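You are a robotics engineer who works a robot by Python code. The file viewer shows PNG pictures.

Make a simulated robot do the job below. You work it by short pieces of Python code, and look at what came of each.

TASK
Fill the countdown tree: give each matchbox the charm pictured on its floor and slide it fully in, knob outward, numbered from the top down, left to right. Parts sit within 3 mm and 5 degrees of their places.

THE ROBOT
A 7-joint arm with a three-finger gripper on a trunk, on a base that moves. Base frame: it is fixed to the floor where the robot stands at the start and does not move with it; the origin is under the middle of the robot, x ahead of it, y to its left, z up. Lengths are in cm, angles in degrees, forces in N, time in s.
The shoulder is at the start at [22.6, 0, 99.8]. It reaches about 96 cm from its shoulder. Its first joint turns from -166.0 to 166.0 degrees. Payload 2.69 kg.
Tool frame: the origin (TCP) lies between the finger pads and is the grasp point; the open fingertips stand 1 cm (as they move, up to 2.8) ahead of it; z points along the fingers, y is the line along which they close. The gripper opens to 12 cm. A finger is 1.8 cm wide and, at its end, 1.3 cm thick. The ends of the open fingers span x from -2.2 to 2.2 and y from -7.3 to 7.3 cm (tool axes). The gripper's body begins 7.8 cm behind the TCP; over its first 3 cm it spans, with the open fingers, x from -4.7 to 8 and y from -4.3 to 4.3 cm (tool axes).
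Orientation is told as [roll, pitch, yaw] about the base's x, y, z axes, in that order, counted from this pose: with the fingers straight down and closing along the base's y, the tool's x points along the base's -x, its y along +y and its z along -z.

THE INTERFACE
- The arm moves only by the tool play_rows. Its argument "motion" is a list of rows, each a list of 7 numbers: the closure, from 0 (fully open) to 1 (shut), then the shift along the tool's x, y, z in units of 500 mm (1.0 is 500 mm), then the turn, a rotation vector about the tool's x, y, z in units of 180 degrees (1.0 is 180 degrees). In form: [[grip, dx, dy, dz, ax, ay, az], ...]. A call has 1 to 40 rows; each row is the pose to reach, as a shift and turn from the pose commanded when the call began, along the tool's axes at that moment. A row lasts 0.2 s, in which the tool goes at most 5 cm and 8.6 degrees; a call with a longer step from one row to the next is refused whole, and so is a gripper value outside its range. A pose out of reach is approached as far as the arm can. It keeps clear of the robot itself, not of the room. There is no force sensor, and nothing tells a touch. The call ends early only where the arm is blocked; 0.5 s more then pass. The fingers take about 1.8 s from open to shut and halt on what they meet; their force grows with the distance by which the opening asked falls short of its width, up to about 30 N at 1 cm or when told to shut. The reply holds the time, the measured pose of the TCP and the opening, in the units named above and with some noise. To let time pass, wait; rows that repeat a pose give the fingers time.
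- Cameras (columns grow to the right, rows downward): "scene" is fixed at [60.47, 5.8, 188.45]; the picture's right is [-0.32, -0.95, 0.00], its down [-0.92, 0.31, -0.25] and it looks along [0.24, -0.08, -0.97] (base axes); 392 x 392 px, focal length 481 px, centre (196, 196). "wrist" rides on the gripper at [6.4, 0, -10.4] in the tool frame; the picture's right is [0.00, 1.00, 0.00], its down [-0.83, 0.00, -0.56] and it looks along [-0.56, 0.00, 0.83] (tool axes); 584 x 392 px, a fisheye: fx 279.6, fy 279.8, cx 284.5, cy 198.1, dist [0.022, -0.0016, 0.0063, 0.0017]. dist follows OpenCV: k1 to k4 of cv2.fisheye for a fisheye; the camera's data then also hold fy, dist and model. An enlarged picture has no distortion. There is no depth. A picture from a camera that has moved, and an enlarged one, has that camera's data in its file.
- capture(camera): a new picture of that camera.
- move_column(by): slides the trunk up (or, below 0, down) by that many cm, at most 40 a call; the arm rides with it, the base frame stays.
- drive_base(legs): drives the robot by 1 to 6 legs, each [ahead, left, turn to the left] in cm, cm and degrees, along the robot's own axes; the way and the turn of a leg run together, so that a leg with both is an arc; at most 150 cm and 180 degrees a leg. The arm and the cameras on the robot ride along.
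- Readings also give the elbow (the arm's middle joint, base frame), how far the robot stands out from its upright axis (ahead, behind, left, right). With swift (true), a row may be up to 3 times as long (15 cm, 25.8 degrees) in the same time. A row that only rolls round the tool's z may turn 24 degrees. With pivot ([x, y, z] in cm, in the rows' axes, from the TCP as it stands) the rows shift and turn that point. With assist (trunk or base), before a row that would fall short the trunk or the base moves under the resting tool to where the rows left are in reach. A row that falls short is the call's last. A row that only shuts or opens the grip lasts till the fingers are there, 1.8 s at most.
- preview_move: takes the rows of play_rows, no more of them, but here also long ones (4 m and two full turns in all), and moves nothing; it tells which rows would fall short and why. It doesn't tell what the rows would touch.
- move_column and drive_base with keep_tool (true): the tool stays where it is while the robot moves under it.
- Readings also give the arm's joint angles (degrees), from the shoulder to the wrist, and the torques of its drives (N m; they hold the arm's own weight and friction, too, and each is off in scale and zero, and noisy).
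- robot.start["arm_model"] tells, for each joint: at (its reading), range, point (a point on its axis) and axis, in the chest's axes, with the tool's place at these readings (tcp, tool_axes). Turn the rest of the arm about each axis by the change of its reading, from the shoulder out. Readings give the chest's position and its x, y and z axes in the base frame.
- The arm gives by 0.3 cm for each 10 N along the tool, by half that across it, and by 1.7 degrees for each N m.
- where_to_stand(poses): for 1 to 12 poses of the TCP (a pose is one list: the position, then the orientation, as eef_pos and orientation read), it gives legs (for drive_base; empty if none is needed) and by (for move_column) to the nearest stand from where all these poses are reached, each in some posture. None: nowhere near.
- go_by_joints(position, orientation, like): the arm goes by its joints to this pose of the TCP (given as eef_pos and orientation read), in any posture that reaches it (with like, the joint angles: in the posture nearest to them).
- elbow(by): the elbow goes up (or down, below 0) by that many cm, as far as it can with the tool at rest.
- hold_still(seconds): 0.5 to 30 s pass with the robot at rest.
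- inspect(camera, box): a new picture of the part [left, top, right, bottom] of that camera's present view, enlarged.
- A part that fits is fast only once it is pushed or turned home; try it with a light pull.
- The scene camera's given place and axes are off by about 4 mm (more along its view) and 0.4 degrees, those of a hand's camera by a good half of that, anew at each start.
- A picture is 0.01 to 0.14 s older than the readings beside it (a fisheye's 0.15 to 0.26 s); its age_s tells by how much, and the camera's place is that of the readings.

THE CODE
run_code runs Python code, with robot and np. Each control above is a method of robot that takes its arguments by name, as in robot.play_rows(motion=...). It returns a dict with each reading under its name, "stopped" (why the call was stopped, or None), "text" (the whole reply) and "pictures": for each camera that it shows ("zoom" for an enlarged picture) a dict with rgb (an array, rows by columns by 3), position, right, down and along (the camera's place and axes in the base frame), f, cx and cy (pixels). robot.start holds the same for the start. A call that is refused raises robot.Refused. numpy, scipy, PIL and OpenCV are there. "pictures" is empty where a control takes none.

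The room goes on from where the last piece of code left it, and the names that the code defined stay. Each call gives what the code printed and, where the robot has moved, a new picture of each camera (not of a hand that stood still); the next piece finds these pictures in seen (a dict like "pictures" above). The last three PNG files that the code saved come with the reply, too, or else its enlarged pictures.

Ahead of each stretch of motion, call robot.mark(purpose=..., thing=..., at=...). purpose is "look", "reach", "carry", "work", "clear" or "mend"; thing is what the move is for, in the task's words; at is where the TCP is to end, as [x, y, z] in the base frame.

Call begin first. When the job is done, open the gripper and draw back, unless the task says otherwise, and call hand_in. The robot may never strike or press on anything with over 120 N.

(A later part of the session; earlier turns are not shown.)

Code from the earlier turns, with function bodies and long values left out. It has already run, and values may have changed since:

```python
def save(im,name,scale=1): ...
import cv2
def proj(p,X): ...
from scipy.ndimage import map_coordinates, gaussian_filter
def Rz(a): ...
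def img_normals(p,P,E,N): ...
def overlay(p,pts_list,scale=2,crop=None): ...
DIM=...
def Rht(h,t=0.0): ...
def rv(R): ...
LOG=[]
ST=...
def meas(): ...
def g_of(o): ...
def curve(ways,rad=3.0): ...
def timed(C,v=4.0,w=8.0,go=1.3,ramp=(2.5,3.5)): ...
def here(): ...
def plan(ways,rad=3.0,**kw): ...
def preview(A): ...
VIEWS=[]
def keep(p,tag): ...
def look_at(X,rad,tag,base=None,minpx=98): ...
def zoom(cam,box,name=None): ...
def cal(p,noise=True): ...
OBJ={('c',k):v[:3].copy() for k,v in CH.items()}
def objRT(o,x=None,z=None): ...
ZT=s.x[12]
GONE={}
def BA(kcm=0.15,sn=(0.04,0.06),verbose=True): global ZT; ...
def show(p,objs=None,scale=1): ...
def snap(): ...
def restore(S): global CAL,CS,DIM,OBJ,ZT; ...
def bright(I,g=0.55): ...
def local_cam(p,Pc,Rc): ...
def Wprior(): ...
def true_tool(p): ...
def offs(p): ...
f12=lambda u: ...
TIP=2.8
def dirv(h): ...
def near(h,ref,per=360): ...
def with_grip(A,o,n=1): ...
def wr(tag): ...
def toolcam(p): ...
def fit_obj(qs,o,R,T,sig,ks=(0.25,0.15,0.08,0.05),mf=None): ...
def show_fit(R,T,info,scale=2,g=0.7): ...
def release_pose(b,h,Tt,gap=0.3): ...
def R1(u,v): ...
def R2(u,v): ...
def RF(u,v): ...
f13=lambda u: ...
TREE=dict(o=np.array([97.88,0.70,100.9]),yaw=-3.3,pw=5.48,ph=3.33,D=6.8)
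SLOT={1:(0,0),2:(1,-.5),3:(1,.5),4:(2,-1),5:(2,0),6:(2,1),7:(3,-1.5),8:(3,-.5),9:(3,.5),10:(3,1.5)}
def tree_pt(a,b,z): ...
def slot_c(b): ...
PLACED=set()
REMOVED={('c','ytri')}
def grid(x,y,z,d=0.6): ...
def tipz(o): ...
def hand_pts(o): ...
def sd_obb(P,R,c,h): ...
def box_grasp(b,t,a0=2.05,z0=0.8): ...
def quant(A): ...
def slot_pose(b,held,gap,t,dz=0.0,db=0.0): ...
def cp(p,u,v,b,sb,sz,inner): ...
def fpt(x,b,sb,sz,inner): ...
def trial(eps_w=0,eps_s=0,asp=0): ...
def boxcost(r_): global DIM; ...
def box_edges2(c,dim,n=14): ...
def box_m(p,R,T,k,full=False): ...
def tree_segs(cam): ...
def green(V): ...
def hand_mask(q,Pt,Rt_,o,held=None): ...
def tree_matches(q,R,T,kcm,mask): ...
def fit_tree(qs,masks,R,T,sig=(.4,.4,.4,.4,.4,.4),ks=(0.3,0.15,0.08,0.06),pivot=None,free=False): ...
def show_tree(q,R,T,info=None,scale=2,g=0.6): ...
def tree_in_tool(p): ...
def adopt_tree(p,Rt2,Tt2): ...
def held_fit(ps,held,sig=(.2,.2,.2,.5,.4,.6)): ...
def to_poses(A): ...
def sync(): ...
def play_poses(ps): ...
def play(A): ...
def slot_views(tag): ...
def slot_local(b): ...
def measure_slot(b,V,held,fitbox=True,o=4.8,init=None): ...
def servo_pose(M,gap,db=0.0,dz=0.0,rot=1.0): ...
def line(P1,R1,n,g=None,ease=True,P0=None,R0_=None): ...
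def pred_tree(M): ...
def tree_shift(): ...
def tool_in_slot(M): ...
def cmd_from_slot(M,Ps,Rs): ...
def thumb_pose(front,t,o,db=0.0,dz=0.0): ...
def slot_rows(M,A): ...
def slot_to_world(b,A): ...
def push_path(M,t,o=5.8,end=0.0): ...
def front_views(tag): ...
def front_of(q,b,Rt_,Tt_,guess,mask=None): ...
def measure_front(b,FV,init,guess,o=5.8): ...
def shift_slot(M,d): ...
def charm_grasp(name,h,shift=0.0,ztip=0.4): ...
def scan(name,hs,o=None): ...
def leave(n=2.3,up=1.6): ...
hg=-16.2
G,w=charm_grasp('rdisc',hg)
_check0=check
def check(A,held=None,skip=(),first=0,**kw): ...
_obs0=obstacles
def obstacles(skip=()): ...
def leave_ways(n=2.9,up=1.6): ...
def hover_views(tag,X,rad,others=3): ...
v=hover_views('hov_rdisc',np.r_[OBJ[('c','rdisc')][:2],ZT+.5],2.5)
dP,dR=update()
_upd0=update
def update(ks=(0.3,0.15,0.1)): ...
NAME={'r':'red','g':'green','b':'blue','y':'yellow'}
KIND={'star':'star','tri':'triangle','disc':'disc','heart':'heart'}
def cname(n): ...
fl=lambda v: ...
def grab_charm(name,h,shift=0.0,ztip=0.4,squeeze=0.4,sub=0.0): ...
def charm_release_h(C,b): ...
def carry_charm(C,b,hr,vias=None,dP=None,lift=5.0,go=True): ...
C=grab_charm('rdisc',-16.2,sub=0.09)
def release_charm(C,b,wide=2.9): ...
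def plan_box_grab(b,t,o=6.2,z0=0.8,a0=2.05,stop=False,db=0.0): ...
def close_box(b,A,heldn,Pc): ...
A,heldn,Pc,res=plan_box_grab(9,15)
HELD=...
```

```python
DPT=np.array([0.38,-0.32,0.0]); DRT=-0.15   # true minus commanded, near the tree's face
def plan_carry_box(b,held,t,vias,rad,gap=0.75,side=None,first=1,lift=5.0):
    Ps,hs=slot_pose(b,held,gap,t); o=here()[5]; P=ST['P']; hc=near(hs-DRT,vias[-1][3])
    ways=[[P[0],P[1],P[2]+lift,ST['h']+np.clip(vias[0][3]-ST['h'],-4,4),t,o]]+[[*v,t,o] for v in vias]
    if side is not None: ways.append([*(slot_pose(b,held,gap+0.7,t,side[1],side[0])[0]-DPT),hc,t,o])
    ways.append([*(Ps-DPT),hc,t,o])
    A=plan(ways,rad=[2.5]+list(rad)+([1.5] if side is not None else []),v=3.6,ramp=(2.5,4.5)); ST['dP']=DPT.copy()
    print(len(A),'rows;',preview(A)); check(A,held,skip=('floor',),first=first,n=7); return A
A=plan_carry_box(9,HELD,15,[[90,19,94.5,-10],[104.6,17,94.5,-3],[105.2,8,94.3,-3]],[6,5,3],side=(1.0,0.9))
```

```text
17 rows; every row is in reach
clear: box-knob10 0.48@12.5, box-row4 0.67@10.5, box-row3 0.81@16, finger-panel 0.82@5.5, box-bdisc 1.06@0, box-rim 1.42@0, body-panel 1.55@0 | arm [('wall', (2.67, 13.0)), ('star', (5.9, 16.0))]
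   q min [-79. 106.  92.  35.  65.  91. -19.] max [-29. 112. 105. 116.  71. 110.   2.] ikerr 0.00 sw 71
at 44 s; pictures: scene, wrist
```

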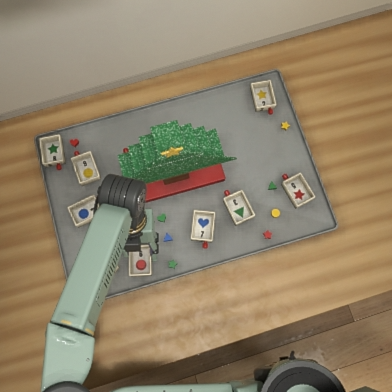

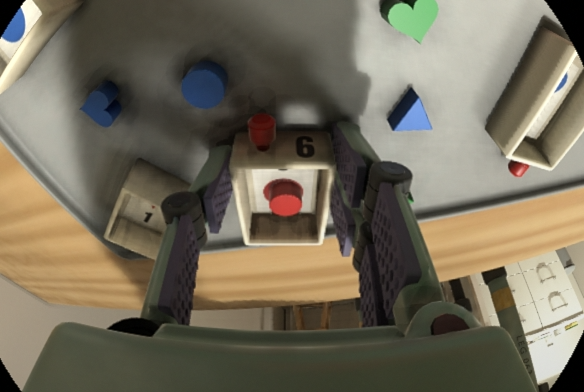

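```python
def lagged(A,tau=0.15):
    """the rows as a smoothing controller would follow them"""
    B=np.vstack([here(),A]); s=np.linspace(0,len(B)-1,(len(B)-1)*4+1); B=np.stack([np.interp(s,np.arange(len(B)),B[:,j]) for j in range(6)],1); x=B[0].copy(); out=[]
    for b in np.vstack([B[1:]]+[B[-1]]*8): x=x+(b-x)*(1-np.exp(-0.05/tau)); out.append(x.copy())
    return np.array(out)[1::2]
A=plan_carry_box(9,HELD,15,[[88,20.5,95.5,-10],[104.8,18,95.8,-3],[105.0,5.5,95.5,-3]],[6,5,3],side=(0.3,1.6),lift=5.5)
check(lagged(A),HELD,skip=('floor',),first=2,sub=1,arm=False,n=7);
```

```text
18 rows; every row is in reach
clear: box-row4 0.74@17, box-row3 0.81@17, box-bdisc 1.06@0, box-row2 1.24@12.5, box-rim 1.42@0, body-panel 1.55@0, finger-btri 1.62@0 | arm [('wall', (2.74, 14.0)), ('star', (5.9, 17.0))]
   q min [-79. 106.  91.  31.  64.  91. -19.] max [-28. 113. 105. 116.  71. 112.   5.] ikerr 0.00 sw 71
clear: box-row4 0.75@38, box-row3 0.81@36, box-bdisc 1.05@0, box-row2 1.20@26, box-rim 1.42@0, body-panel 1.47@0, finger-btri 1.60@0 | arm []
at 44 s; pictures: scene, wrist
```

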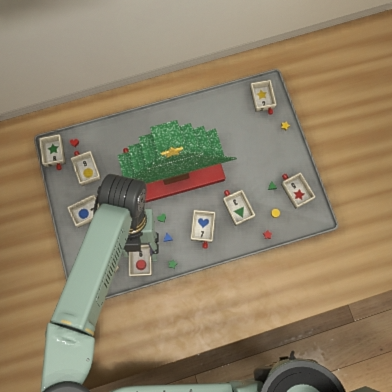

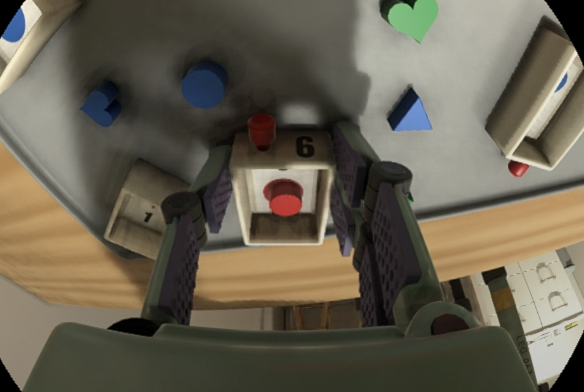

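```python
def tree_from_cmd():
    R=Rz(DRT)@ST['R']; P=ST['P']+DPT
    return R.T@Rz(TREE['yaw']),R.T@(TREE['o']-P)
def placed_mask(q,m,Rt_,Tt_,skipb=None):
    for bb in PLACED:
        if bb==skipb: continue
        X=(grid((0,1.7),(.2,1.6),(-.75,.65),9)+slot_local(bb))@Rt_.T+Tt_; X=X[(X-q['position'])@q['along']>0.5]
        if len(X)>2: cv2.fillConvexPoly(m,cv2.convexHull(np.clip(proj(q,X),-2e4,2e4).astype(np.int32)),1)
    return m
def measure_slot(b,V,held,fitbox=True,o=4.8,init=None,wide=False):
    bi=None
    if fitbox: held,bi=held_fit(V[:3],held)
    qs=[toolcam(p) for p in V[1:2]+V[3:]]; masks=[placed_mask(q,hand_mask(q,np.zeros(3),np.eye(3),o,held),*init) for q in qs]
    best=None
    for d in ([(0,0,0)]+([(0,.25,0),(0,-.25,0),(0,0,.25),(0,0,-.25),(.3,0,0),(-.3,0,0)] if wide else [])):
        Rt_,Tt_,ti=fit_tree(qs,masks,init[0],init[1]+init[0]@np.array(d,float),sig=(.4,.4,.4,.25,.25,.4),pivot=slot_local(b)); sc=np.sum(np.abs(ti['r'])<1.5)
        if best is None or sc>best[0]: best=(sc,Rt_,Tt_,ti)
    sc,Rt_,Tt_,ti=best
    Rb,Tb=held; back=Tb+Rb@[-3.3,0,1.3]; e=Rt_.T@(back-Tt_)-slot_local(b); er=np.degrees(rv(Rt_.T@Rb))
    d=init[0].T@(Tt_+Rt_@slot_local(b)-init[1])-slot_local(b)
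    np.set_printoptions(precision=3)
    print('box back in slot frame (out,right,up)',e,'turn',er,'| tree off',d,ti['x'][3:6],'sd',ti['sd'][:3],'%d/%d %.2f'%(sc,ti['n'],ti['res']),*(('| box',bi['x'],bi['n'],'%.2f'%bi['res']) if fitbox else ()))
    np.set_printoptions(precision=2)
    return dict(b=b,held=held,Rt=Rt_,Tt=Tt_,e=e,er=er,qs=qs,ti=ti,bi=bi,cP=ST['P'].copy(),cR=ST['R'].copy())
def show_M(M,name='z1.png'):
    n=lambda q:sum(len(m) for q_,m in M['ti']['Ms'] if q_ is q)
    q2=max(M['qs'][1:],key=n); save(np.hstack([show_tree(q,M['Rt'],M['Tt'],M['ti'],1.35) for q in (M['qs'][0],q2)]),name)
def arrive(b,A,held):
    robot.mark(purpose='carry',thing='matchbox %d to its slot'%b,at=fl(A[-1][:3])); play(A)
    V=slot_views('pre%d'%b); M=measure_slot(b,V,held,init=tree_from_cmd(),wide=True); show_M(M); return M
M=arrive(9,A,HELD)
```

```text
t=48.1 pos [104.37   3.12  91.49] ori [0.3, -15.1, 176.6] open 4.79 | dP [ 0.14 -0.38  0.16] dR [-0.28  0.12 -0.47] | q [-32. 104. 100.  51.  68. 106. -16.] elb [75.23, 11.45, 111.88] chest [33.7, -3.92, 103.5] 
box back in slot frame (out,right,up) [ 0.764 -0.077  0.253] turn [-0.156  0.162 -0.074] | tree off [ 0.001  0.086 -0.246] [0.325 0.017 0.369] sd [0.04  0.009 0.021] 16/17 0.26 | box [ 0.019  0.002  0.016 -0.236 -0.179 -0.095] 110 0.15
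at 48 s; pictures: scene, wrist, z1.png
```

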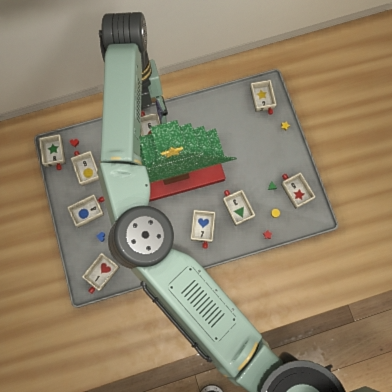

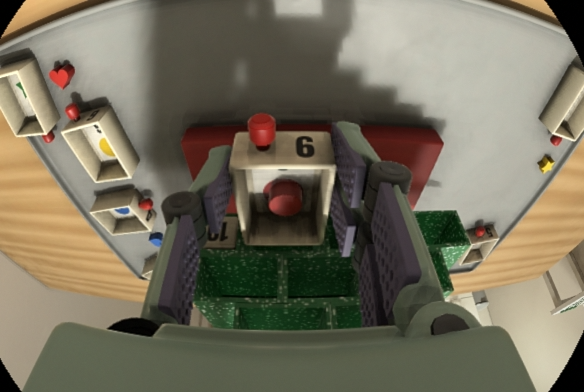

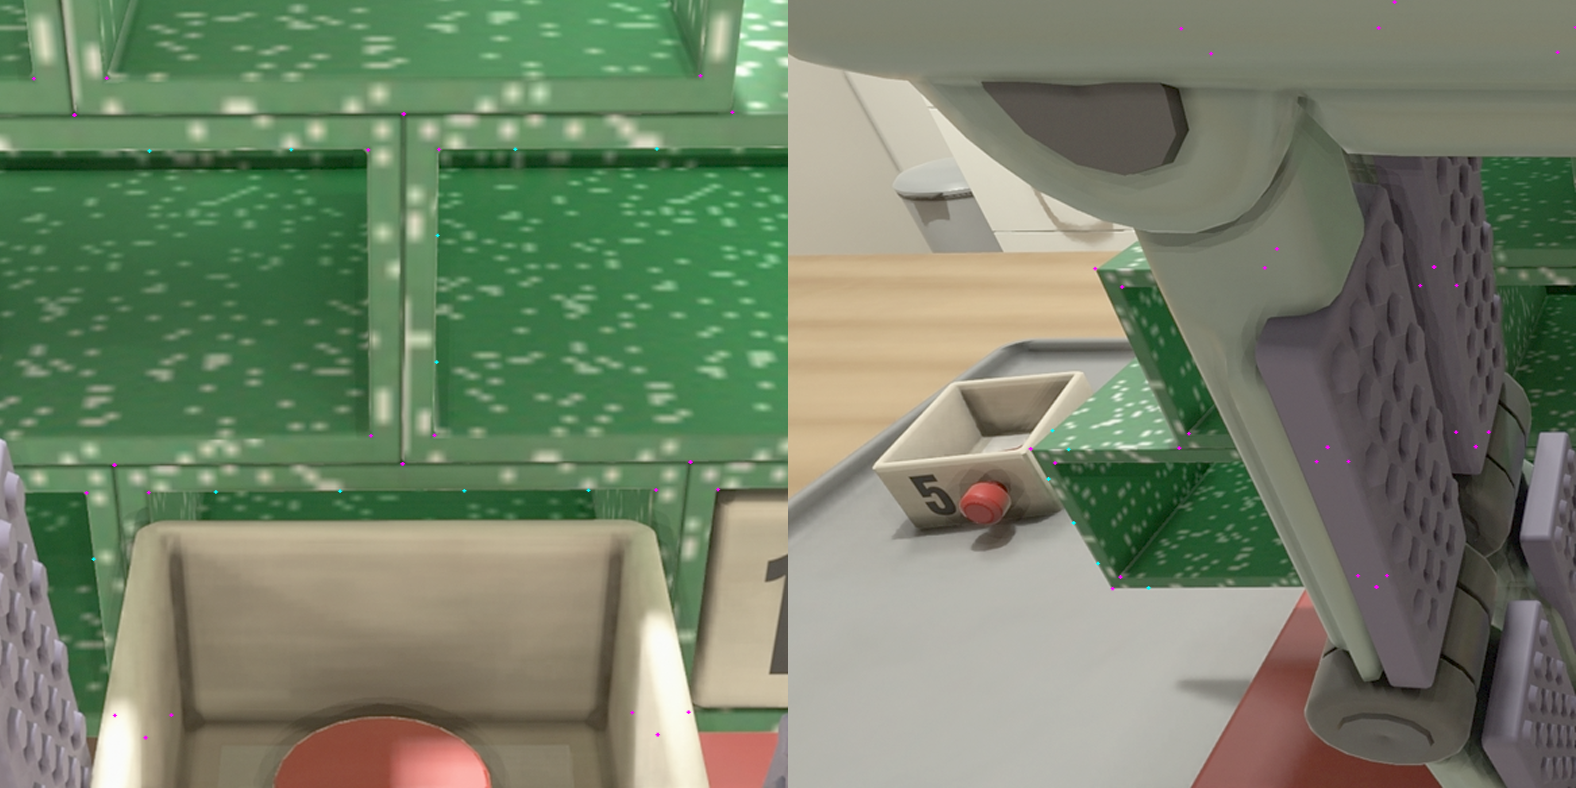

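```python
_ts0=tree_segs
def tree_segs(cam):
    S=_ts0(cam); pw,ph=TREE['pw'],TREE['ph']; ey_,ez_=np.array([0,1.,0]),np.array([0,0,1.])
    for b,(r,c) in SLOT.items():
        yc,zc=c*pw,-(r+.5)*ph
        if c*2<r:
            for u in(-1.1,0,1.1): S.append(([0,yc+pw/2,zc+u],ez_,0.45,ey_,'seam',b))
        if r<3:
            for u in(-2,-0.7,0.7,2): S.append(([0,yc+u,zc-ph/2],ey_,0.55,ez_,'seam',b))
        if b in PLACED:
            for u in(-1.6,-0.5,0.5,1.6): S.append(([0,yc+u,zc+ph/2-TREE['tw']],ey_,0.45,-ez_,'itp',b))
    return S
def tree_matches(q,R,T,kcm,mask):
    S=tree_segs(R.T@(q['position']-T)); out=[]; H,Wd=q['rgb'].shape[:2]; G_=q['_g']
    for c,e,hl,nn,kind,b in S:
        c=np.array(c,float); X=(c+np.linspace(-hl,hl,17)[:,None]*e)@R.T+T
        if ((X-q['position'])@q['along']).min()<3: continue
        uv,nr=img_normals(q,X,np.tile(R@e,(17,1)),np.tile(R@nn,(17,1))); sc=q['f']/((X[8]-q['position'])@q['along']); k=max(2,kcm*sc)
        if kind in('seam','itp') and kcm>0.1: continue
        s=np.arange(-k-2.5,k+2.51,0.5); Q=uv[:,None]+nr[:,None]*s[None,:,None]
        if Q.min()<2 or Q[...,0].max()>Wd-3 or Q[...,1].max()>H-3: continue
        if mask[Q[...,1].astype(int),Q[...,0].astype(int)].any(): continue
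        V=np.stack([map_coordinates(G_[...,ch],[Q[...,1],Q[...,0]],order=1) for ch in range(3)],-1)
        V=np.percentile(V,35,axis=0); Lg=np.sqrt(V+4)*12; D=Lg[2:]-Lg[:-2]; ss=s[1:-1]
        if kind=='seam':
            l=Lg.sum(1); g=np.zeros(len(ss)); g[3:-3]=np.minimum(l[:-8],l[8:])-l[4:-4]; g=g*0.6
        elif kind=='it': g=-D[:,0]-0.5*D[:,1]
        elif kind=='step': g=D.sum(1)/2
        else: g=np.linalg.norm(D,axis=1)
        i=int(np.clip(np.argmax(g*np.exp(-0.5*(ss/(1.3*k))**2)),1,len(ss)-2)); den=g[i-1]-2*g[i]+g[i+1]
        d=ss[i]+(np.clip(0.25*(g[i-1]-g[i+1])/den,-.5,.5) if den<-1e-6 else 0)
        if abs(d)>k or g[i]<2.0 or not green(V[max(0,i-3)]): continue
        out.append((c,uv[8]+nr[8]*d,nr[8],min(1,g[i]/8)*(0.4 if kind=='itp' else 1),kind,b,sc))
    return out
V=[v for v in VIEWS if v['tag']=='pre9' and v.get('model')!='fisheye']
M=measure_slot(9,V,M['held'],init=(M['Rt'],M['Tt']))
allm=[a for q,m in M['ti']['Ms'] for a in m]; print({k:(int(sum(a[4]==k for a in allm)),round(float(np.median([r for a,r in zip(allm,M['ti']['r']) if a[4]==k])),2)) for k in set(a[4] for a in allm)})
def step_in(M,gap,n,purpose='work',corr_first=True,rot=0.7,tag='in'):
    b=M['b']; Pb,Rb_=servo_pose(M,gap,rot=rot); ps=[]; P0=R0_=None
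    if corr_first and M['e'][0]>0.05 and gap<0:
        P0,R0_=servo_pose(M,max(0.08,min(0.25,M['e'][0]-0.1)),rot=rot); ps=line(P0,R0_,2 if M['e'][0]>0.4 else 1,ease=False)
    robot.mark(purpose=purpose,thing='slide matchbox %d into its slot'%b,at=fl(Pb))
    play_poses(ps+line(Pb,Rb_,n,P0=P0,R0_=R0_,ease=not ps)); print('   torques',ST['last']['joint torques'])
    V=slot_views('%s%d'%(tag,b)); M2=measure_slot(b,V,M['held'],init=pred_tree(M),fitbox=gap>-1); tree_shift(); show_M(M2); M2['V']=V; return M2
TREF=zoom('scene',[175,125,245,195])
M=step_in(M,0.15,3,'carry',tag='mouth')
```

```text
box back in slot frame (out,right,up) [ 0.774 -0.073  0.261] turn [-0.183  0.11  -0.085] | tree off [-0.009 -0.004 -0.007] [0.005 0.034 0.017] sd [0.032 0.007 0.018] 26/28 0.49 | box [ 0.002 -0.001  0.001 -0.022 -0.018  0.006] 109 0.14
{'seam': (11, 0.41), 'side': (1, 0.28), 'step': (1, 0.97), 'it': (8, 0.48), 'os': (3, -0.02), 'bot': (1, 1.2), 'is': (3, -1.11)}
t=49.0 pos [103.74   3.35  91.  ] ori [-0.2, -15.0, 177.1] open 4.79 | dP [ 0.13 -0.25 -0.08] dR [ 0.07  0.07 -0.16] | q [-33. 105. 100.  54.  68. 105. -18.] elb [74.99, 12.2, 112.1] chest [33.69, -3.92, 103.5] 
   torques [-0.78, 21.97, -7.19, -2.33, -0.33, 0.46, -0.03]
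box back in slot frame (out,right,up) [ 0.037 -0.377 -0.339] turn [ 0.355 -0.095 -0.52 ] | tree off [0.109 0.38  0.336] [-0.385  0.156  0.481] sd [0.032 0.012 0.017] 15/21 0.84 | box [-0.002  0.    -0.002  0.024  0.028 -0.014] 115 0.20
tree shift cm (right,down,score) [(0.0, -0.0, 1.0), (0.0, 0.0, 1.0), (0.0, -0.0, 1.0), (0.0, 0.0, 1.0)]
at 49 s; pictures: scene, wrist, z1.png
```

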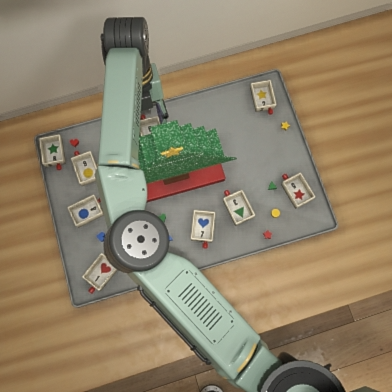

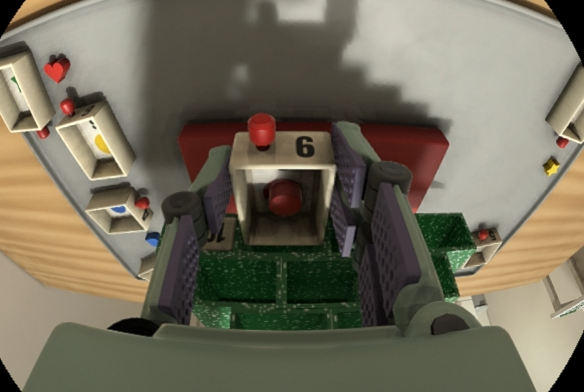

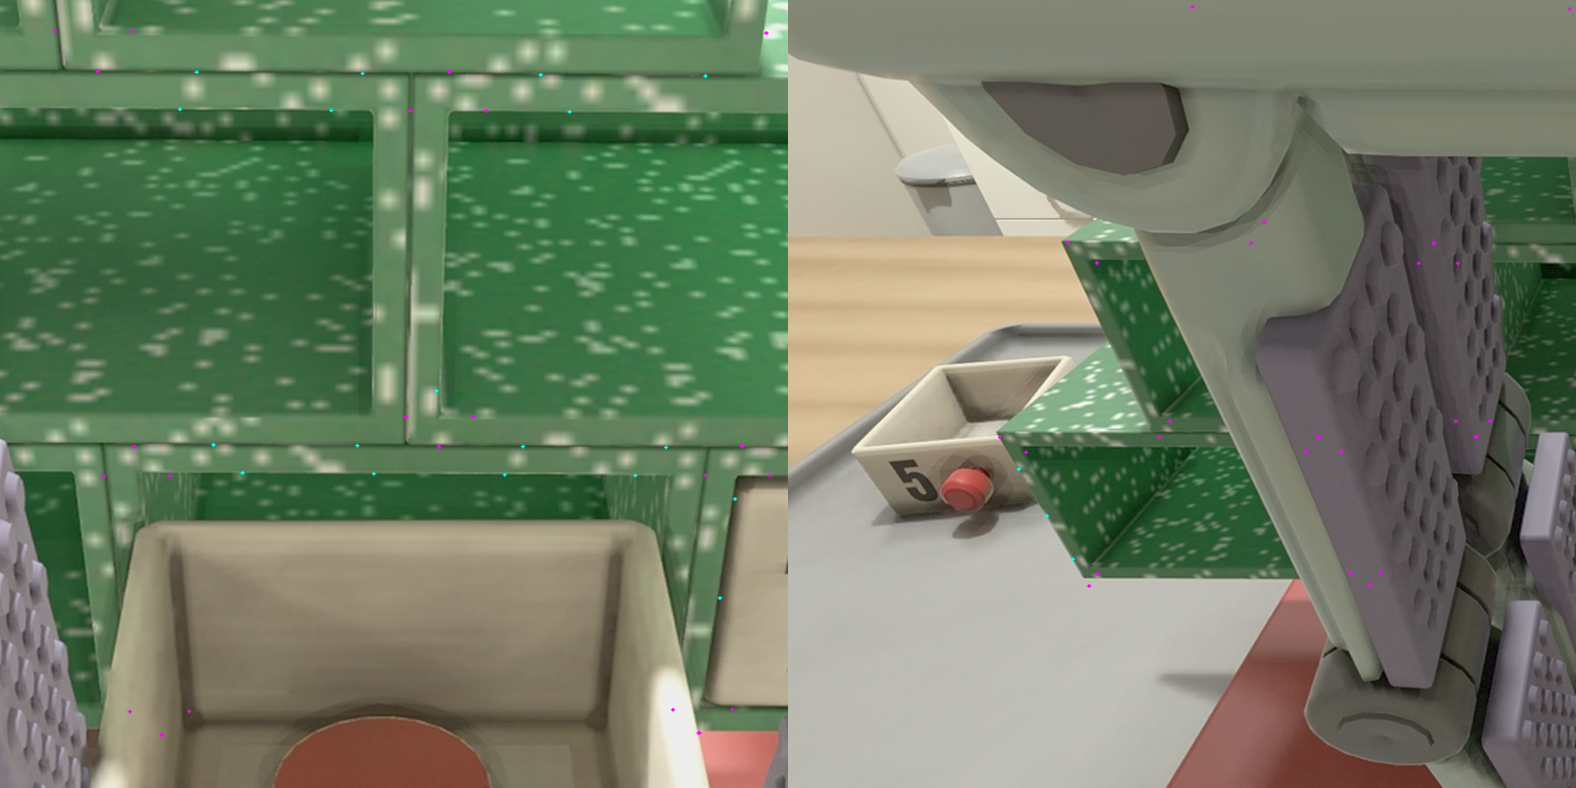

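```python
def tree_coarse(qs,masks,R,T,rng=0.55):
    prof=[]
    for q,mask in zip(qs,masks):
        H,Wd=q['rgb'].shape[:2]; G_=q['_g']
        for c,e,hl,nn,kind,b in tree_segs(R.T@(q['position']-T)):
            c=np.array(c,float); X=(c+np.linspace(-hl,hl,17)[:,None]*e)@R.T+T
            if ((X-q['position'])@q['along']).min()<3: continue
            uv,nr=img_normals(q,X,np.tile(R@e,(17,1)),np.tile(R@nn,(17,1))); sc=q['f']/((X[8]-q['position'])@q['along']); k=1.4*rng*sc
            if not(0<uv[8,0]<Wd and 0<uv[8,1]<H): continue
            s=np.arange(-k,k,0.5); Q=uv[:,None]+nr[:,None]*s[None,:,None]
            bad=((Q.min(-1)<2)|(Q[...,0]>Wd-3)|(Q[...,1]>H-3)); Qi=np.clip(Q,0,Wd-1).astype(int); bad=(bad|(mask[Qi[...,1],Qi[...,0]]>0)).mean(0)>0.25
            if bad.mean()>0.7: continue
            V=np.percentile(np.stack([map_coordinates(G_[...,ch],[Q[...,1],Q[...,0]],order=1) for ch in range(3)],-1),35,axis=0); Lg=np.sqrt(V+4)*12; D=Lg[2:]-Lg[:-2]; ss=s[1:-1]
            if kind=='seam': l=Lg.sum(1); g=np.zeros(len(ss)); g[3:-3]=(np.minimum(l[:-8],l[8:])-l[4:-4])*0.6
            elif kind=='it': g=-D[:,0]-0.5*D[:,1]
            elif kind=='step': g=D.sum(1)/2
            elif kind=='is': g=np.maximum(-D[:,0]-0.5*D[:,1],0.5*np.linalg.norm(D,axis=1))
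            elif kind in('os','bot','side'): g=np.linalg.norm(D,axis=1)*green(V[np.maximum(0,np.arange(len(ss))-3)])
            else: g=np.linalg.norm(D,axis=1)*0.5
            g=np.tanh(np.maximum(g,0)/10)*~bad[1:-1]
            from scipy.ndimage import maximum_filter1d
            g=gaussian_filter(maximum_filter1d(g,max(3,int(0.05*sc*2))),max(1,0.02*sc*2))
            J=np.array([(proj(q,X[8]+0.01*R[:,i])-uv[8])@nr[8]/0.01 for i in range(3)]); prof.append((ss,g,J))
    ax=np.arange(-rng,rng+1e-6,0.025); Dg=np.stack(np.meshgrid(ax[::2],ax,ax,indexing='ij'),-1).reshape(-1,3); S=np.zeros(len(Dg))
    for ss,g,J in prof: S+=np.interp(Dg@J,ss,g,0,0)
    S-=0.5*np.sum((Dg/0.35)**2,1); d=Dg[S.argmax()]; far=np.abs(Dg[:,1]-d[1])>0.15
    return d,S.max(),S[far].max()
def locate_tree(qs,masks,init,b):
    d,s1,s2_=tree_coarse(qs,masks,*init)
    Rt_,Tt_,ti=fit_tree(qs,masks,init[0],init[1]+init[0]@d,sig=(.3,.3,.3,.3,.25,.4),ks=(0.1,0.08,0.06,0.05),pivot=slot_local(b)); ti['coarse']=(round(float(s1),1),round(float(s2_),1))
    return Rt_,Tt_,ti
def measure_slot(b,V,held,fitbox=True,o=4.8,init=None,wide=False):
    bi=None
    if fitbox: held,bi=held_fit(V[:3],held)
    qs=[toolcam(p) for p in V[1:2]+V[3:]]; masks=[placed_mask(q,hand_mask(q,np.zeros(3),np.eye(3),o,held),*init) for q in qs]
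    Rt_,Tt_,ti=locate_tree(qs,masks,init,b); sc=np.sum(np.abs(ti['r'])<1.5)
    Rb,Tb=held; back=Tb+Rb@[-3.3,0,1.3]; e=Rt_.T@(back-Tt_)-slot_local(b); er=np.degrees(rv(Rt_.T@Rb))
    d=init[0].T@(Tt_+Rt_@slot_local(b)-init[1])-slot_local(b)
    np.set_printoptions(precision=3)
    print('box back in slot frame (out,right,up)',e,'turn',er,'| tree off',d,ti['x'][3:6],'sd',ti['sd'][:3],'%d/%d %.2f'%(sc,ti['n'],ti['res']),ti['coarse'],*(('| box',bi['x'],bi['n'],'%.2f'%bi['res']) if fitbox else ()))
    np.set_printoptions(precision=2)
    return dict(b=b,held=held,Rt=Rt_,Tt=Tt_,e=e,er=er,qs=qs,ti=ti,bi=bi,cP=ST['P'].copy(),cR=ST['R'].copy(),V=V)
M=measure_slot(9,M['V'],M['held'],init=tree_from_cmd()); show_M(M)
```

```text
box back in slot frame (out,right,up) [ 0.138 -0.079 -0.293] turn [ 0.316 -0.011  0.407] | tree off [0.002 0.161 0.039] [-0.018  0.124 -0.061] sd [0.025 0.006 0.013] 28/29 0.61 (26.9, 22.6) | box [-0.     0.    -0.    -0.     0.001 -0.001] 115 0.21
at 49 s; pictures: z1.png
```

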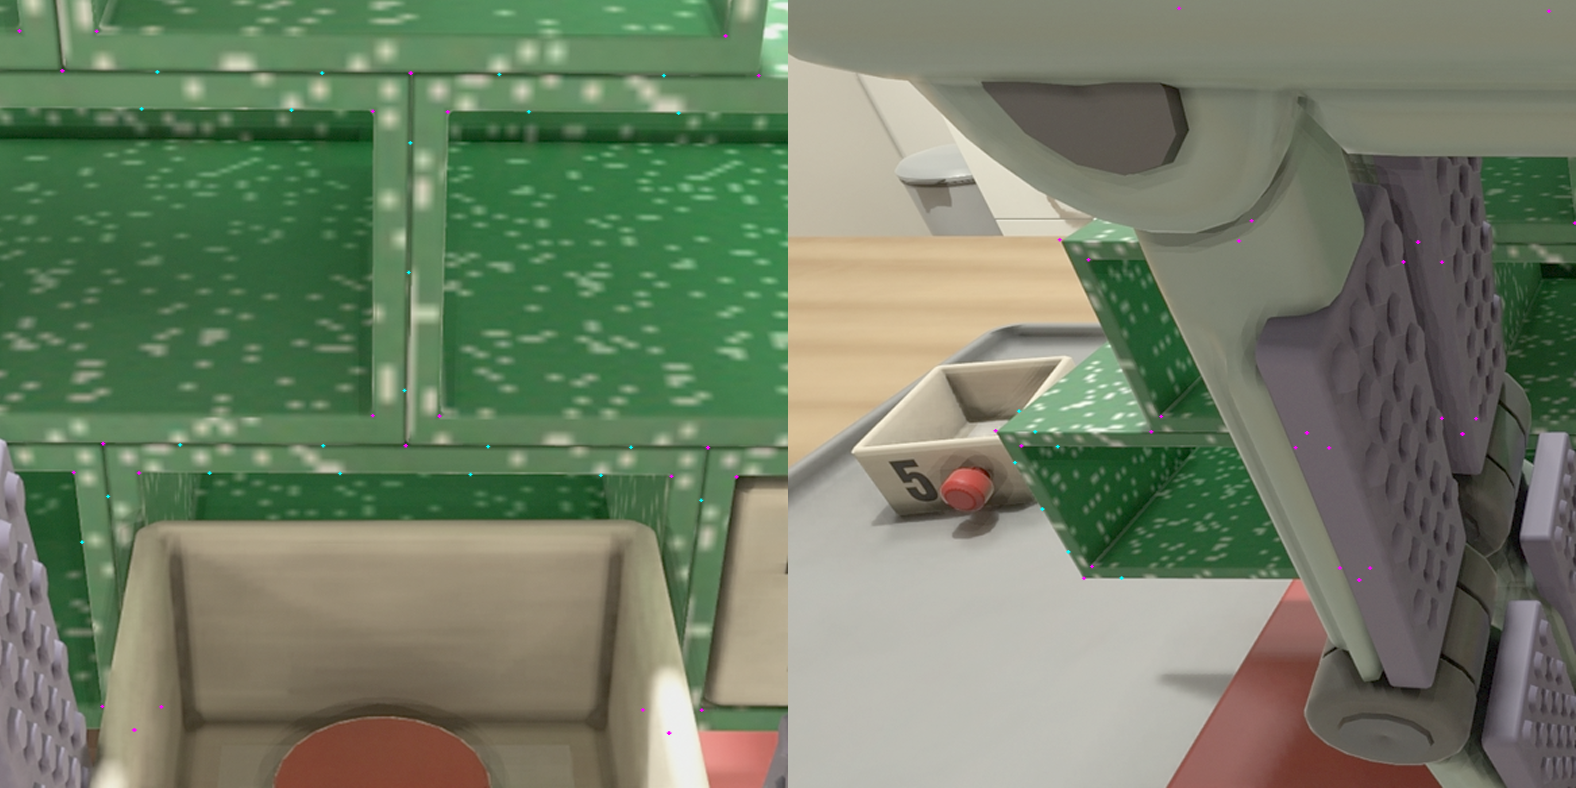

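```python
M=step_in(M,0.08,2,'carry',rot=0.6,tag='mouthb')
```

```text
t=49.7 pos [103.65   3.46  91.4 ] ori [-0.1, -15.0, 177.0] open 4.79 | dP [ 0.09 -0.2   0.03] dR [0.16 0.06 0.01] | q [-33. 105.  99.  54.  68. 106. -18.] elb [74.84, 12.08, 112.45] chest [33.69, -3.92, 103.5] 
   torques [-0.22, 22.66, -6.92, -2.61, -0.33, 0.49, -0.04]
box back in slot frame (out,right,up) [ 0.066 -0.052 -0.125] turn [ 0.118 -0.04   0.231] | tree off [0.015 0.053 0.125] [ 0.013  0.022 -0.081] sd [0.026 0.006 0.014] 27/28 0.64 (28.5, 22.6) | box [ 0.001  0.     0.     0.005 -0.014 -0.013] 114 0.22
tree shift cm (right,down,score) [(0.0, -0.0, 1.0), (0.0, -0.0, 1.0), (0.0, 0.0, 1.0), (0.0, 0.0, 1.0)]
at 50 s; pictures: scene, wrist, z1.png
```

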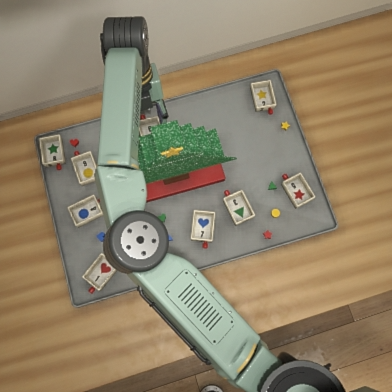

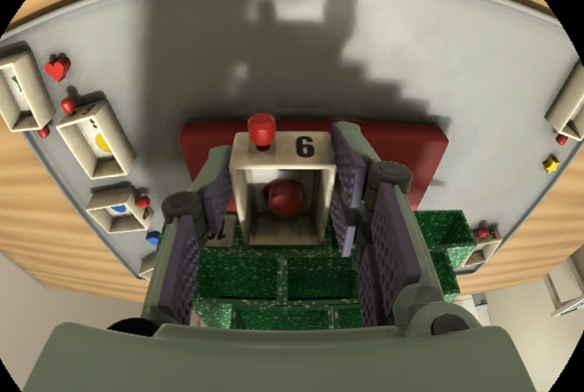

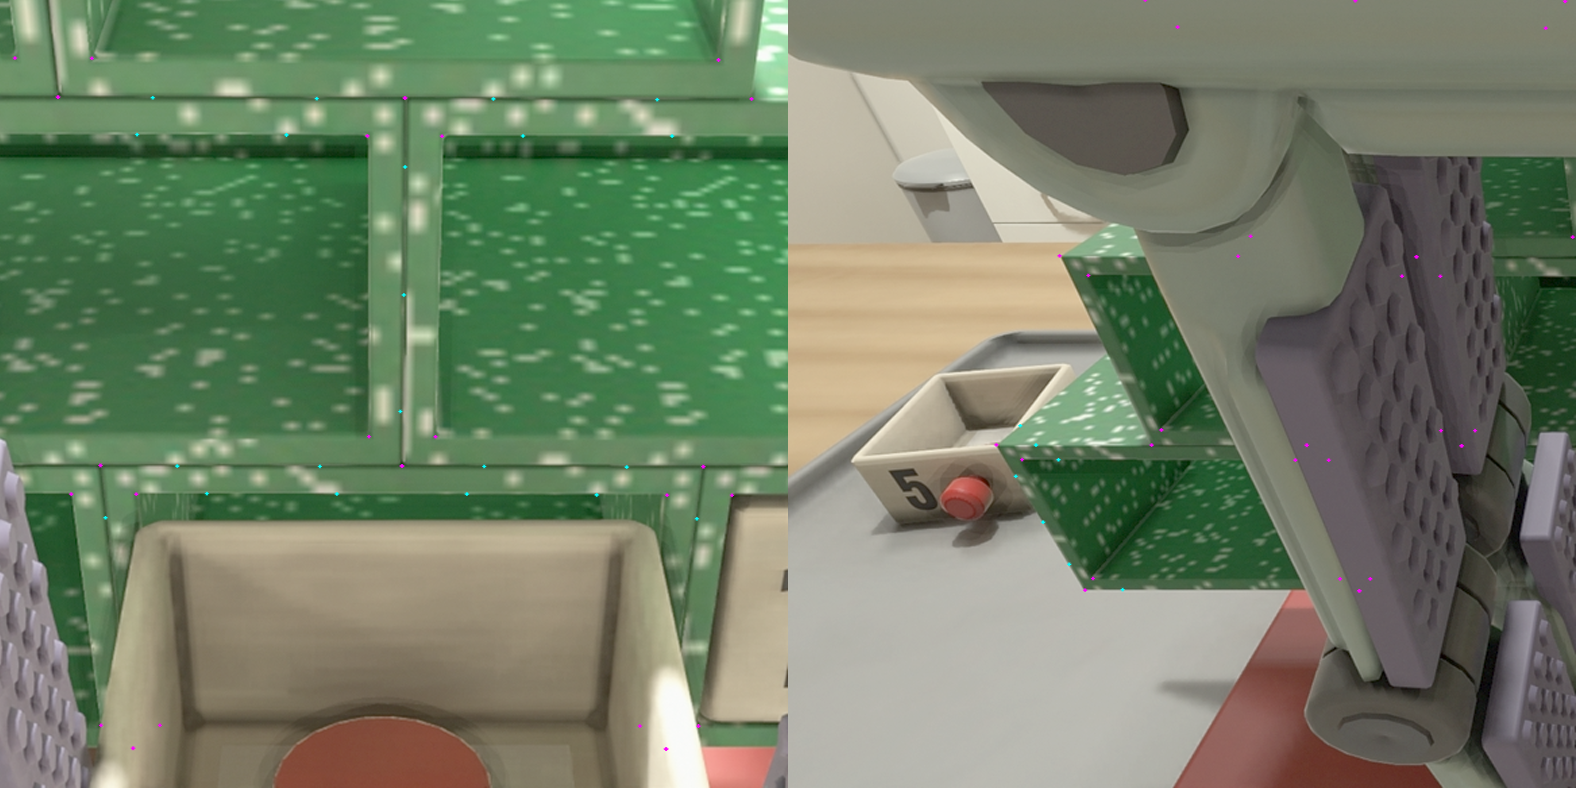

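```python
def step_in(M,gap,n,purpose='work',rot=0.6,tag='in',gain=1.0,db=0.0,dz=0.0,pre=True):
    b=M['b']; db+=M['e'][1]*(1-gain); dz+=M['e'][2]*(1-gain); Pb,Rb_=servo_pose(M,gap,db,dz,rot=rot); ps=[]; P0=R0_=None
    if pre and M['e'][0]>0.03 and gap<0:
        P0,R0_=servo_pose(M,max(0.04,min(0.3,M['e'][0]-0.15)),db,dz,rot=rot); ps=line(P0,R0_,2 if M['e'][0]>0.5 else 1,ease=False)
    robot.mark(purpose=purpose,thing='slide matchbox %d into its slot'%b,at=fl(Pb))
    play_poses(ps+line(Pb,Rb_,n,P0=P0,R0_=R0_,ease=not ps)); print('   torques',ST['last']['joint torques'])
    V=slot_views('%s%d'%(tag,b)); M2=measure_slot(b,V,M['held'],init=pred_tree(M),fitbox=gap>-1); tree_shift(); show_M(M2); return M2
M=step_in(M,-0.45,3,gain=0.6)
```

```text
t=50.9 pos [103.17   3.38  91.48] ori [-0.1, -14.9, 176.5] open 4.79 | dP [ 0.13 -0.33  0.03] dR [ 0.23 -0.07 -0.35] | q [-34. 105.  99.  56.  68. 105. -18.] elb [74.26, 13.14, 112.58] chest [33.68, -3.92, 103.5] 
   torques [-0.47, 23.08, -7.06, -2.08, -0.31, 0.5, -0.05]
box back in slot frame (out,right,up) [-0.413  0.03   0.064] turn [ 0.034  0.067 -0.147] | tree off [-0.036 -0.049 -0.101] [-0.004  0.07   0.237] sd [0.057 0.01  0.022] 19/23 0.45 (22.6, 17.6) | box [-0.003 -0.001  0.004 -0.017  0.153 -0.003] 82 0.19
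tree shift cm (right,down,score) [(0.0, 0.0, 1.0), (0.0, 0.0, 1.0), (0.0, -0.0, 1.0), (0.0, 0.0, 1.0)]
at 51 s; pictures: scene, wrist, z1.png
```

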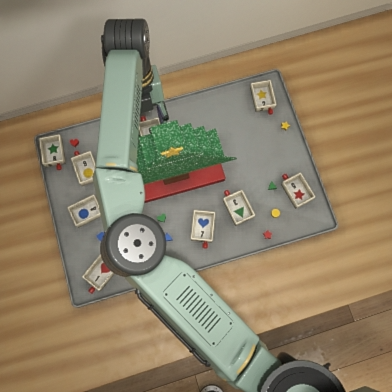

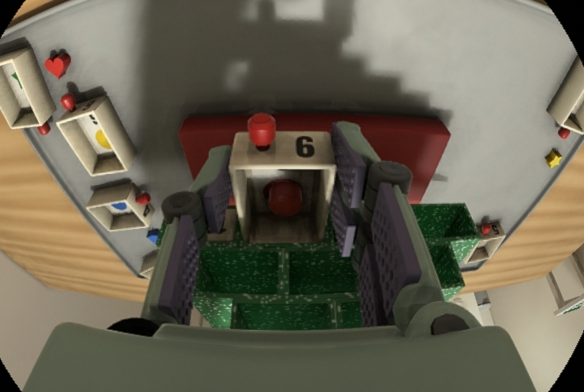

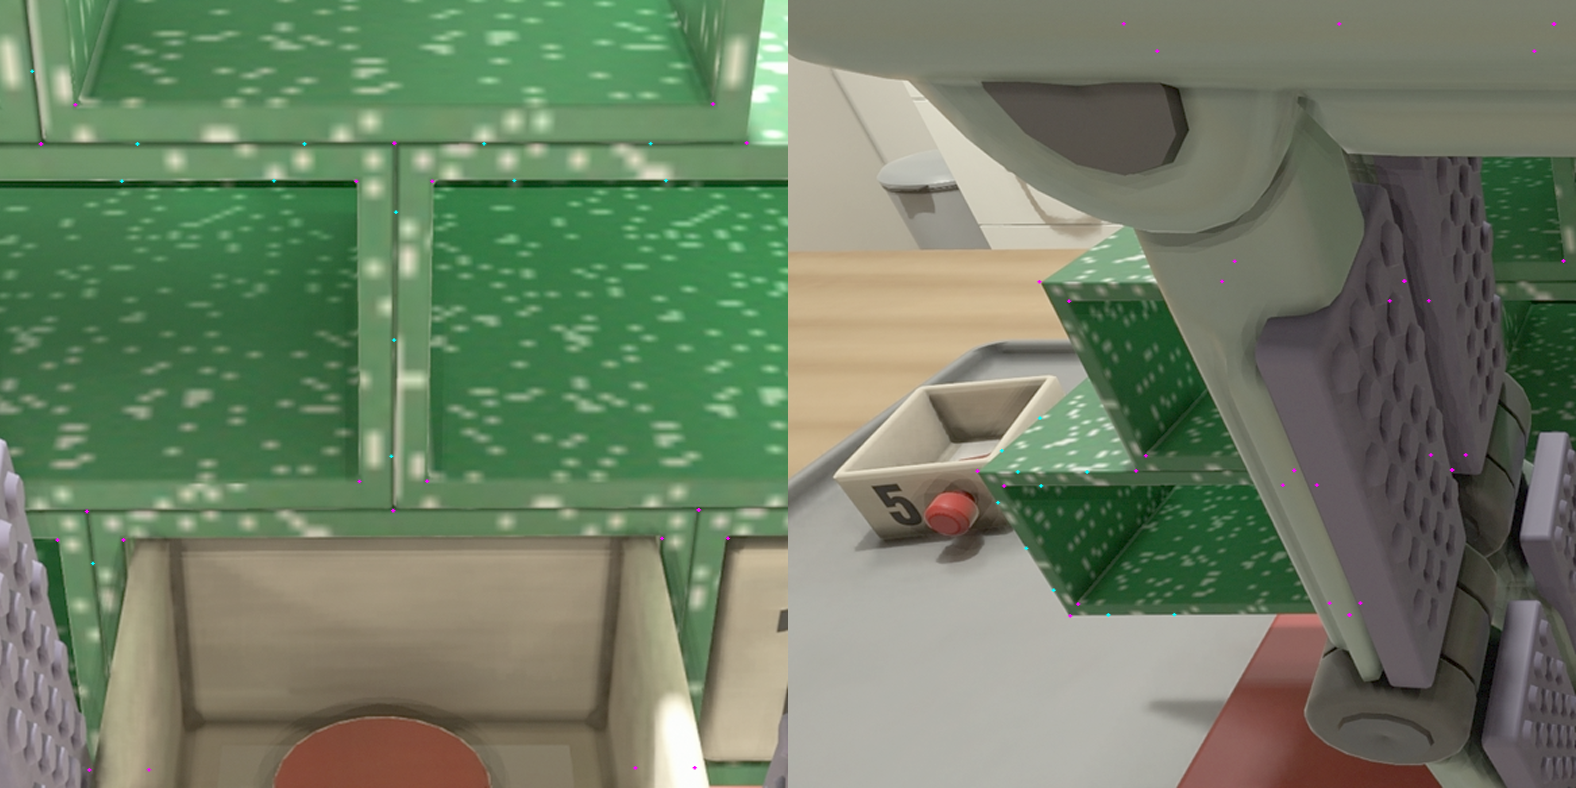

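```python
def max_depth(held,margin=0.35):
    Rb,Tb=held; P=np.array([[-2.2,2.4,tipz(4.8)],[-2.45,2.9,tipz(4.8)-4.2]]); return ((P-Tb)@Rb)[:,0].min()+3.3-margin
def push_path(M,t,t_end=None,o=5.8,end=-0.05):
    t_end=t if t_end is None else t_end
    Ps,Rs=tool_in_slot(M); front=M['e'][0]+6.6; t0=np.degrees(np.arcsin(-Rs[2,0])); h0=np.degrees(np.arctan2(Rs[1,0],Rs[0,0]))
    K1=thumb_pose(front+0.85,t,o); K1b=thumb_pose(front+0.2,t,o); K2=thumb_pose(end,t_end,o)
    A1=timed(curve([[*Ps,h0,t0,o],[K1[0],Ps[1],K1[2],0,t,o],[*K1,0,t,o],[*K1b,0,t,o]],rad=[0.7,0.5]),v=1.5,ramp=(1.5,1))
    A2=timed(curve([[*A1[-1]],[*K2,0,t_end,o]]),v=1.0,ramp=(0.3,3))
    return np.vstack([[*Ps,h0,t0,o],A1,A2])
def sync_tree(M):
    """put the world model of the tree where the hand now sees it, keeping DPT"""
    R=Rz(DRT)@M['cR']; P=M['cP']+DPT; pv=slot_local(M['b']); X=P+R@(M['Tt']+M['Rt']@pv); Rw=R@M['Rt']
    return X,float(np.degrees(np.arctan2(Rw[1,0],Rw[0,0])))
def check_slot(b,A,M):
    sv=(ST['P'].copy(),ST['h'],ST['t'],ST['g']); W_=slot_to_world(b,A); a=W_[0]; ST['P'],ST['h'],ST['t'],ST['g']=a[:3],a[3],a[4],g_of(a[5])
    try: return _check0(W_,None,('floor',))
    finally: ST['P'],ST['h'],ST['t'],ST['g']=sv
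d=max_depth(M['held']); print('depth',d,sync_tree(M),slot_c(9),TREE['yaw'])
M=step_in(M,-d,5,rot=0.3,tag='deep',gain=0.7)
A=push_path(M,14,17); check_slot(9,A,M);
```

```text
depth 2.6055053461050166 (array([98.03,  3.66, 89.31]), -2.9046027981347415) [98.04  3.5  89.25] -3.0
t=52.4 pos [100.85   3.52  91.33] ori [0.3, -15.0, 176.4] open 4.79 | dP [-0.   -0.28 -0.08] dR [-0.14  0.07 -0.39] | q [-39. 106.  98.  65.  66. 104. -22.] elb [72.7, 15.47, 113.14] chest [33.69, -3.92, 103.5] 
   torques [-0.72, 21.79, -7.95, -2.18, -0.31, 0.31, -0.03]
box back in slot frame (out,right,up) [-2.59   0.046  0.025] turn [-0.12  -0.004 -0.685] | tree off [-0.016 -0.01  -0.008] [0.144 0.05  0.582] sd [0.037 0.007 0.015] 29/30 0.46 (22.5, 21.2)
tree shift cm (right,down,score) [(-0.0, 0.0, 1.0), (0.0, 0.0, 1.0), (0.0, 0.0, 1.0), (-0.0, 0.0, 1.0)]
clear: finger-row4 0.15@14, body-row1 0.56@1, finger-row3 0.76@1, link-row3 1.13@1, link-row2 1.33@0, finger-row2 1.55@1 | arm [('wall', (2.62, 6.0)), ('star', (4.36, 7.0))]
   q min [-38. 104.  98.  47.  66. 104. -25.] max [-28. 106. 100.  64.  69. 105. -15.] ikerr 0.00 sw 75
at 52 s; pictures: scene, wrist, z1.png
```

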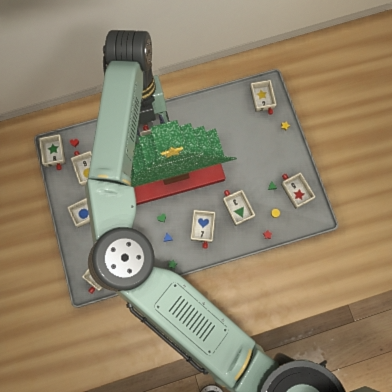

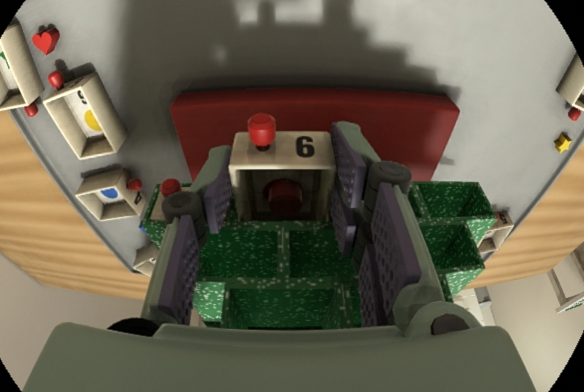

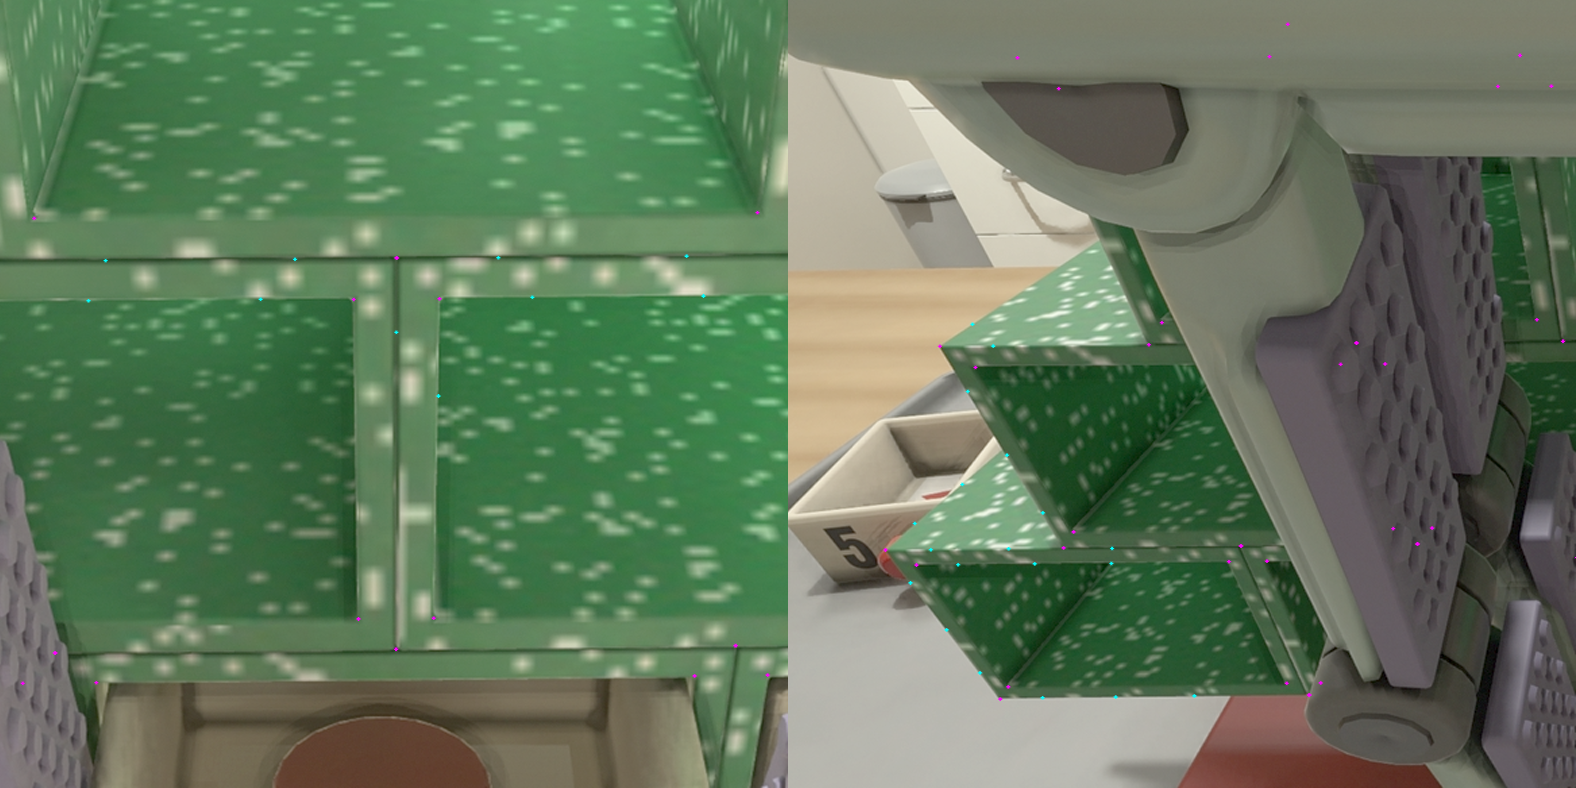

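```python
def measure_front(b,FV,init,guess,o=5.8):
    qs=[toolcam(p) for p in FV]; Rt_,Tt_=init
    masks=[placed_mask(q,hand_mask(q,np.zeros(3),np.eye(3),o),Rt_,Tt_) for q in qs]
    Rt_,Tt_,ti=locate_tree(qs,masks,init,b)
    f,n=front_of(qs[0],b,Rt_,Tt_,guess)
    M=dict(b=b,Rt=Rt_,Tt=Tt_,qs=qs,ti=ti,cP=ST['P'].copy(),cR=ST['R'].copy(),front=f)
    Ps,Rs=tool_in_slot(M); t=np.degrees(np.arcsin(-Rs[2,0])); M['fth']=fth=Ps[0]-thumb_pose(0,t,o)[0]
    print('front %.3f (n=%d), by the thumb %.3f, thumb off knob'%(f,n,fth),(Ps-thumb_pose(f,t,o))[1:],'| tree',ti['sd'][:3],ti['n'],'%.2f'%ti['res'],ti['coarse'])
    q=qs[0]; save(np.hstack([show_tree(q,Rt_,Tt_,ti,1.35),show_tree(qs[1],Rt_,Tt_,ti,1.35)]),'z2.png')
    return M
def push_home(M,A):
    b=M['b']; ps=slot_rows(M,A); ps[0]=(ST['P'].copy(),ST['R'].copy(),ps[0][2])
    robot.mark(purpose='work',thing='push matchbox %d fully in'%b,at=fl(ps[-1][0]))
    play_poses(ps); print('   torques',ST['last']['joint torques']); PLACED.add(b)
    FV=front_views('push%d'%b); tree_shift(); return measure_front(b,FV,pred_tree(M),0.03)
def top_up(MF,extra=0.08):
    b=MF['b']; P1=shift_slot(MF,[-(MF['fth']+extra),0,0])
    robot.mark(purpose='work',thing='press matchbox %d home'%b,at=fl(P1))
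    play_poses(line(P1,ST['R'],2)); print('   torques',ST['last']['joint torques'])
    FV=front_views('home%d'%b); tree_shift(); return measure_front(b,FV,pred_tree(MF),0.0)
A=push_path(M,14,17,end=-0.05)
MF=push_home(M,A)
```

```text
t=55.7 pos [100.84   0.73  90.85] ori [0.1, -17.0, 177.3] open 5.84 | dP [ 0.25 -0.46  0.07] dR [-0.25 -0.26 -0.5 ] | q [-36. 105.  98.  64.  66. 105. -25.] elb [74.04, 13.46, 112.42] chest [33.72, -3.93, 103.49] 
   torques [-0.66, 20.78, -6.9, -2.12, -0.67, 1.37, -0.12]
tree shift cm (right,down,score) [(0.0, 0.001, 1.0), (0.0, 0.001, 1.0), (0.0, 0.0, 1.0), (0.0, 0.002, 1.0)]
front 0.038 (n=9), by the thumb 0.077, thumb off knob [-0.09  0.06] | tree [0.01 0.   0.01] 52 0.58 (45.1, 33.0)
at 56 s; pictures: scene, wrist, z2.png
```

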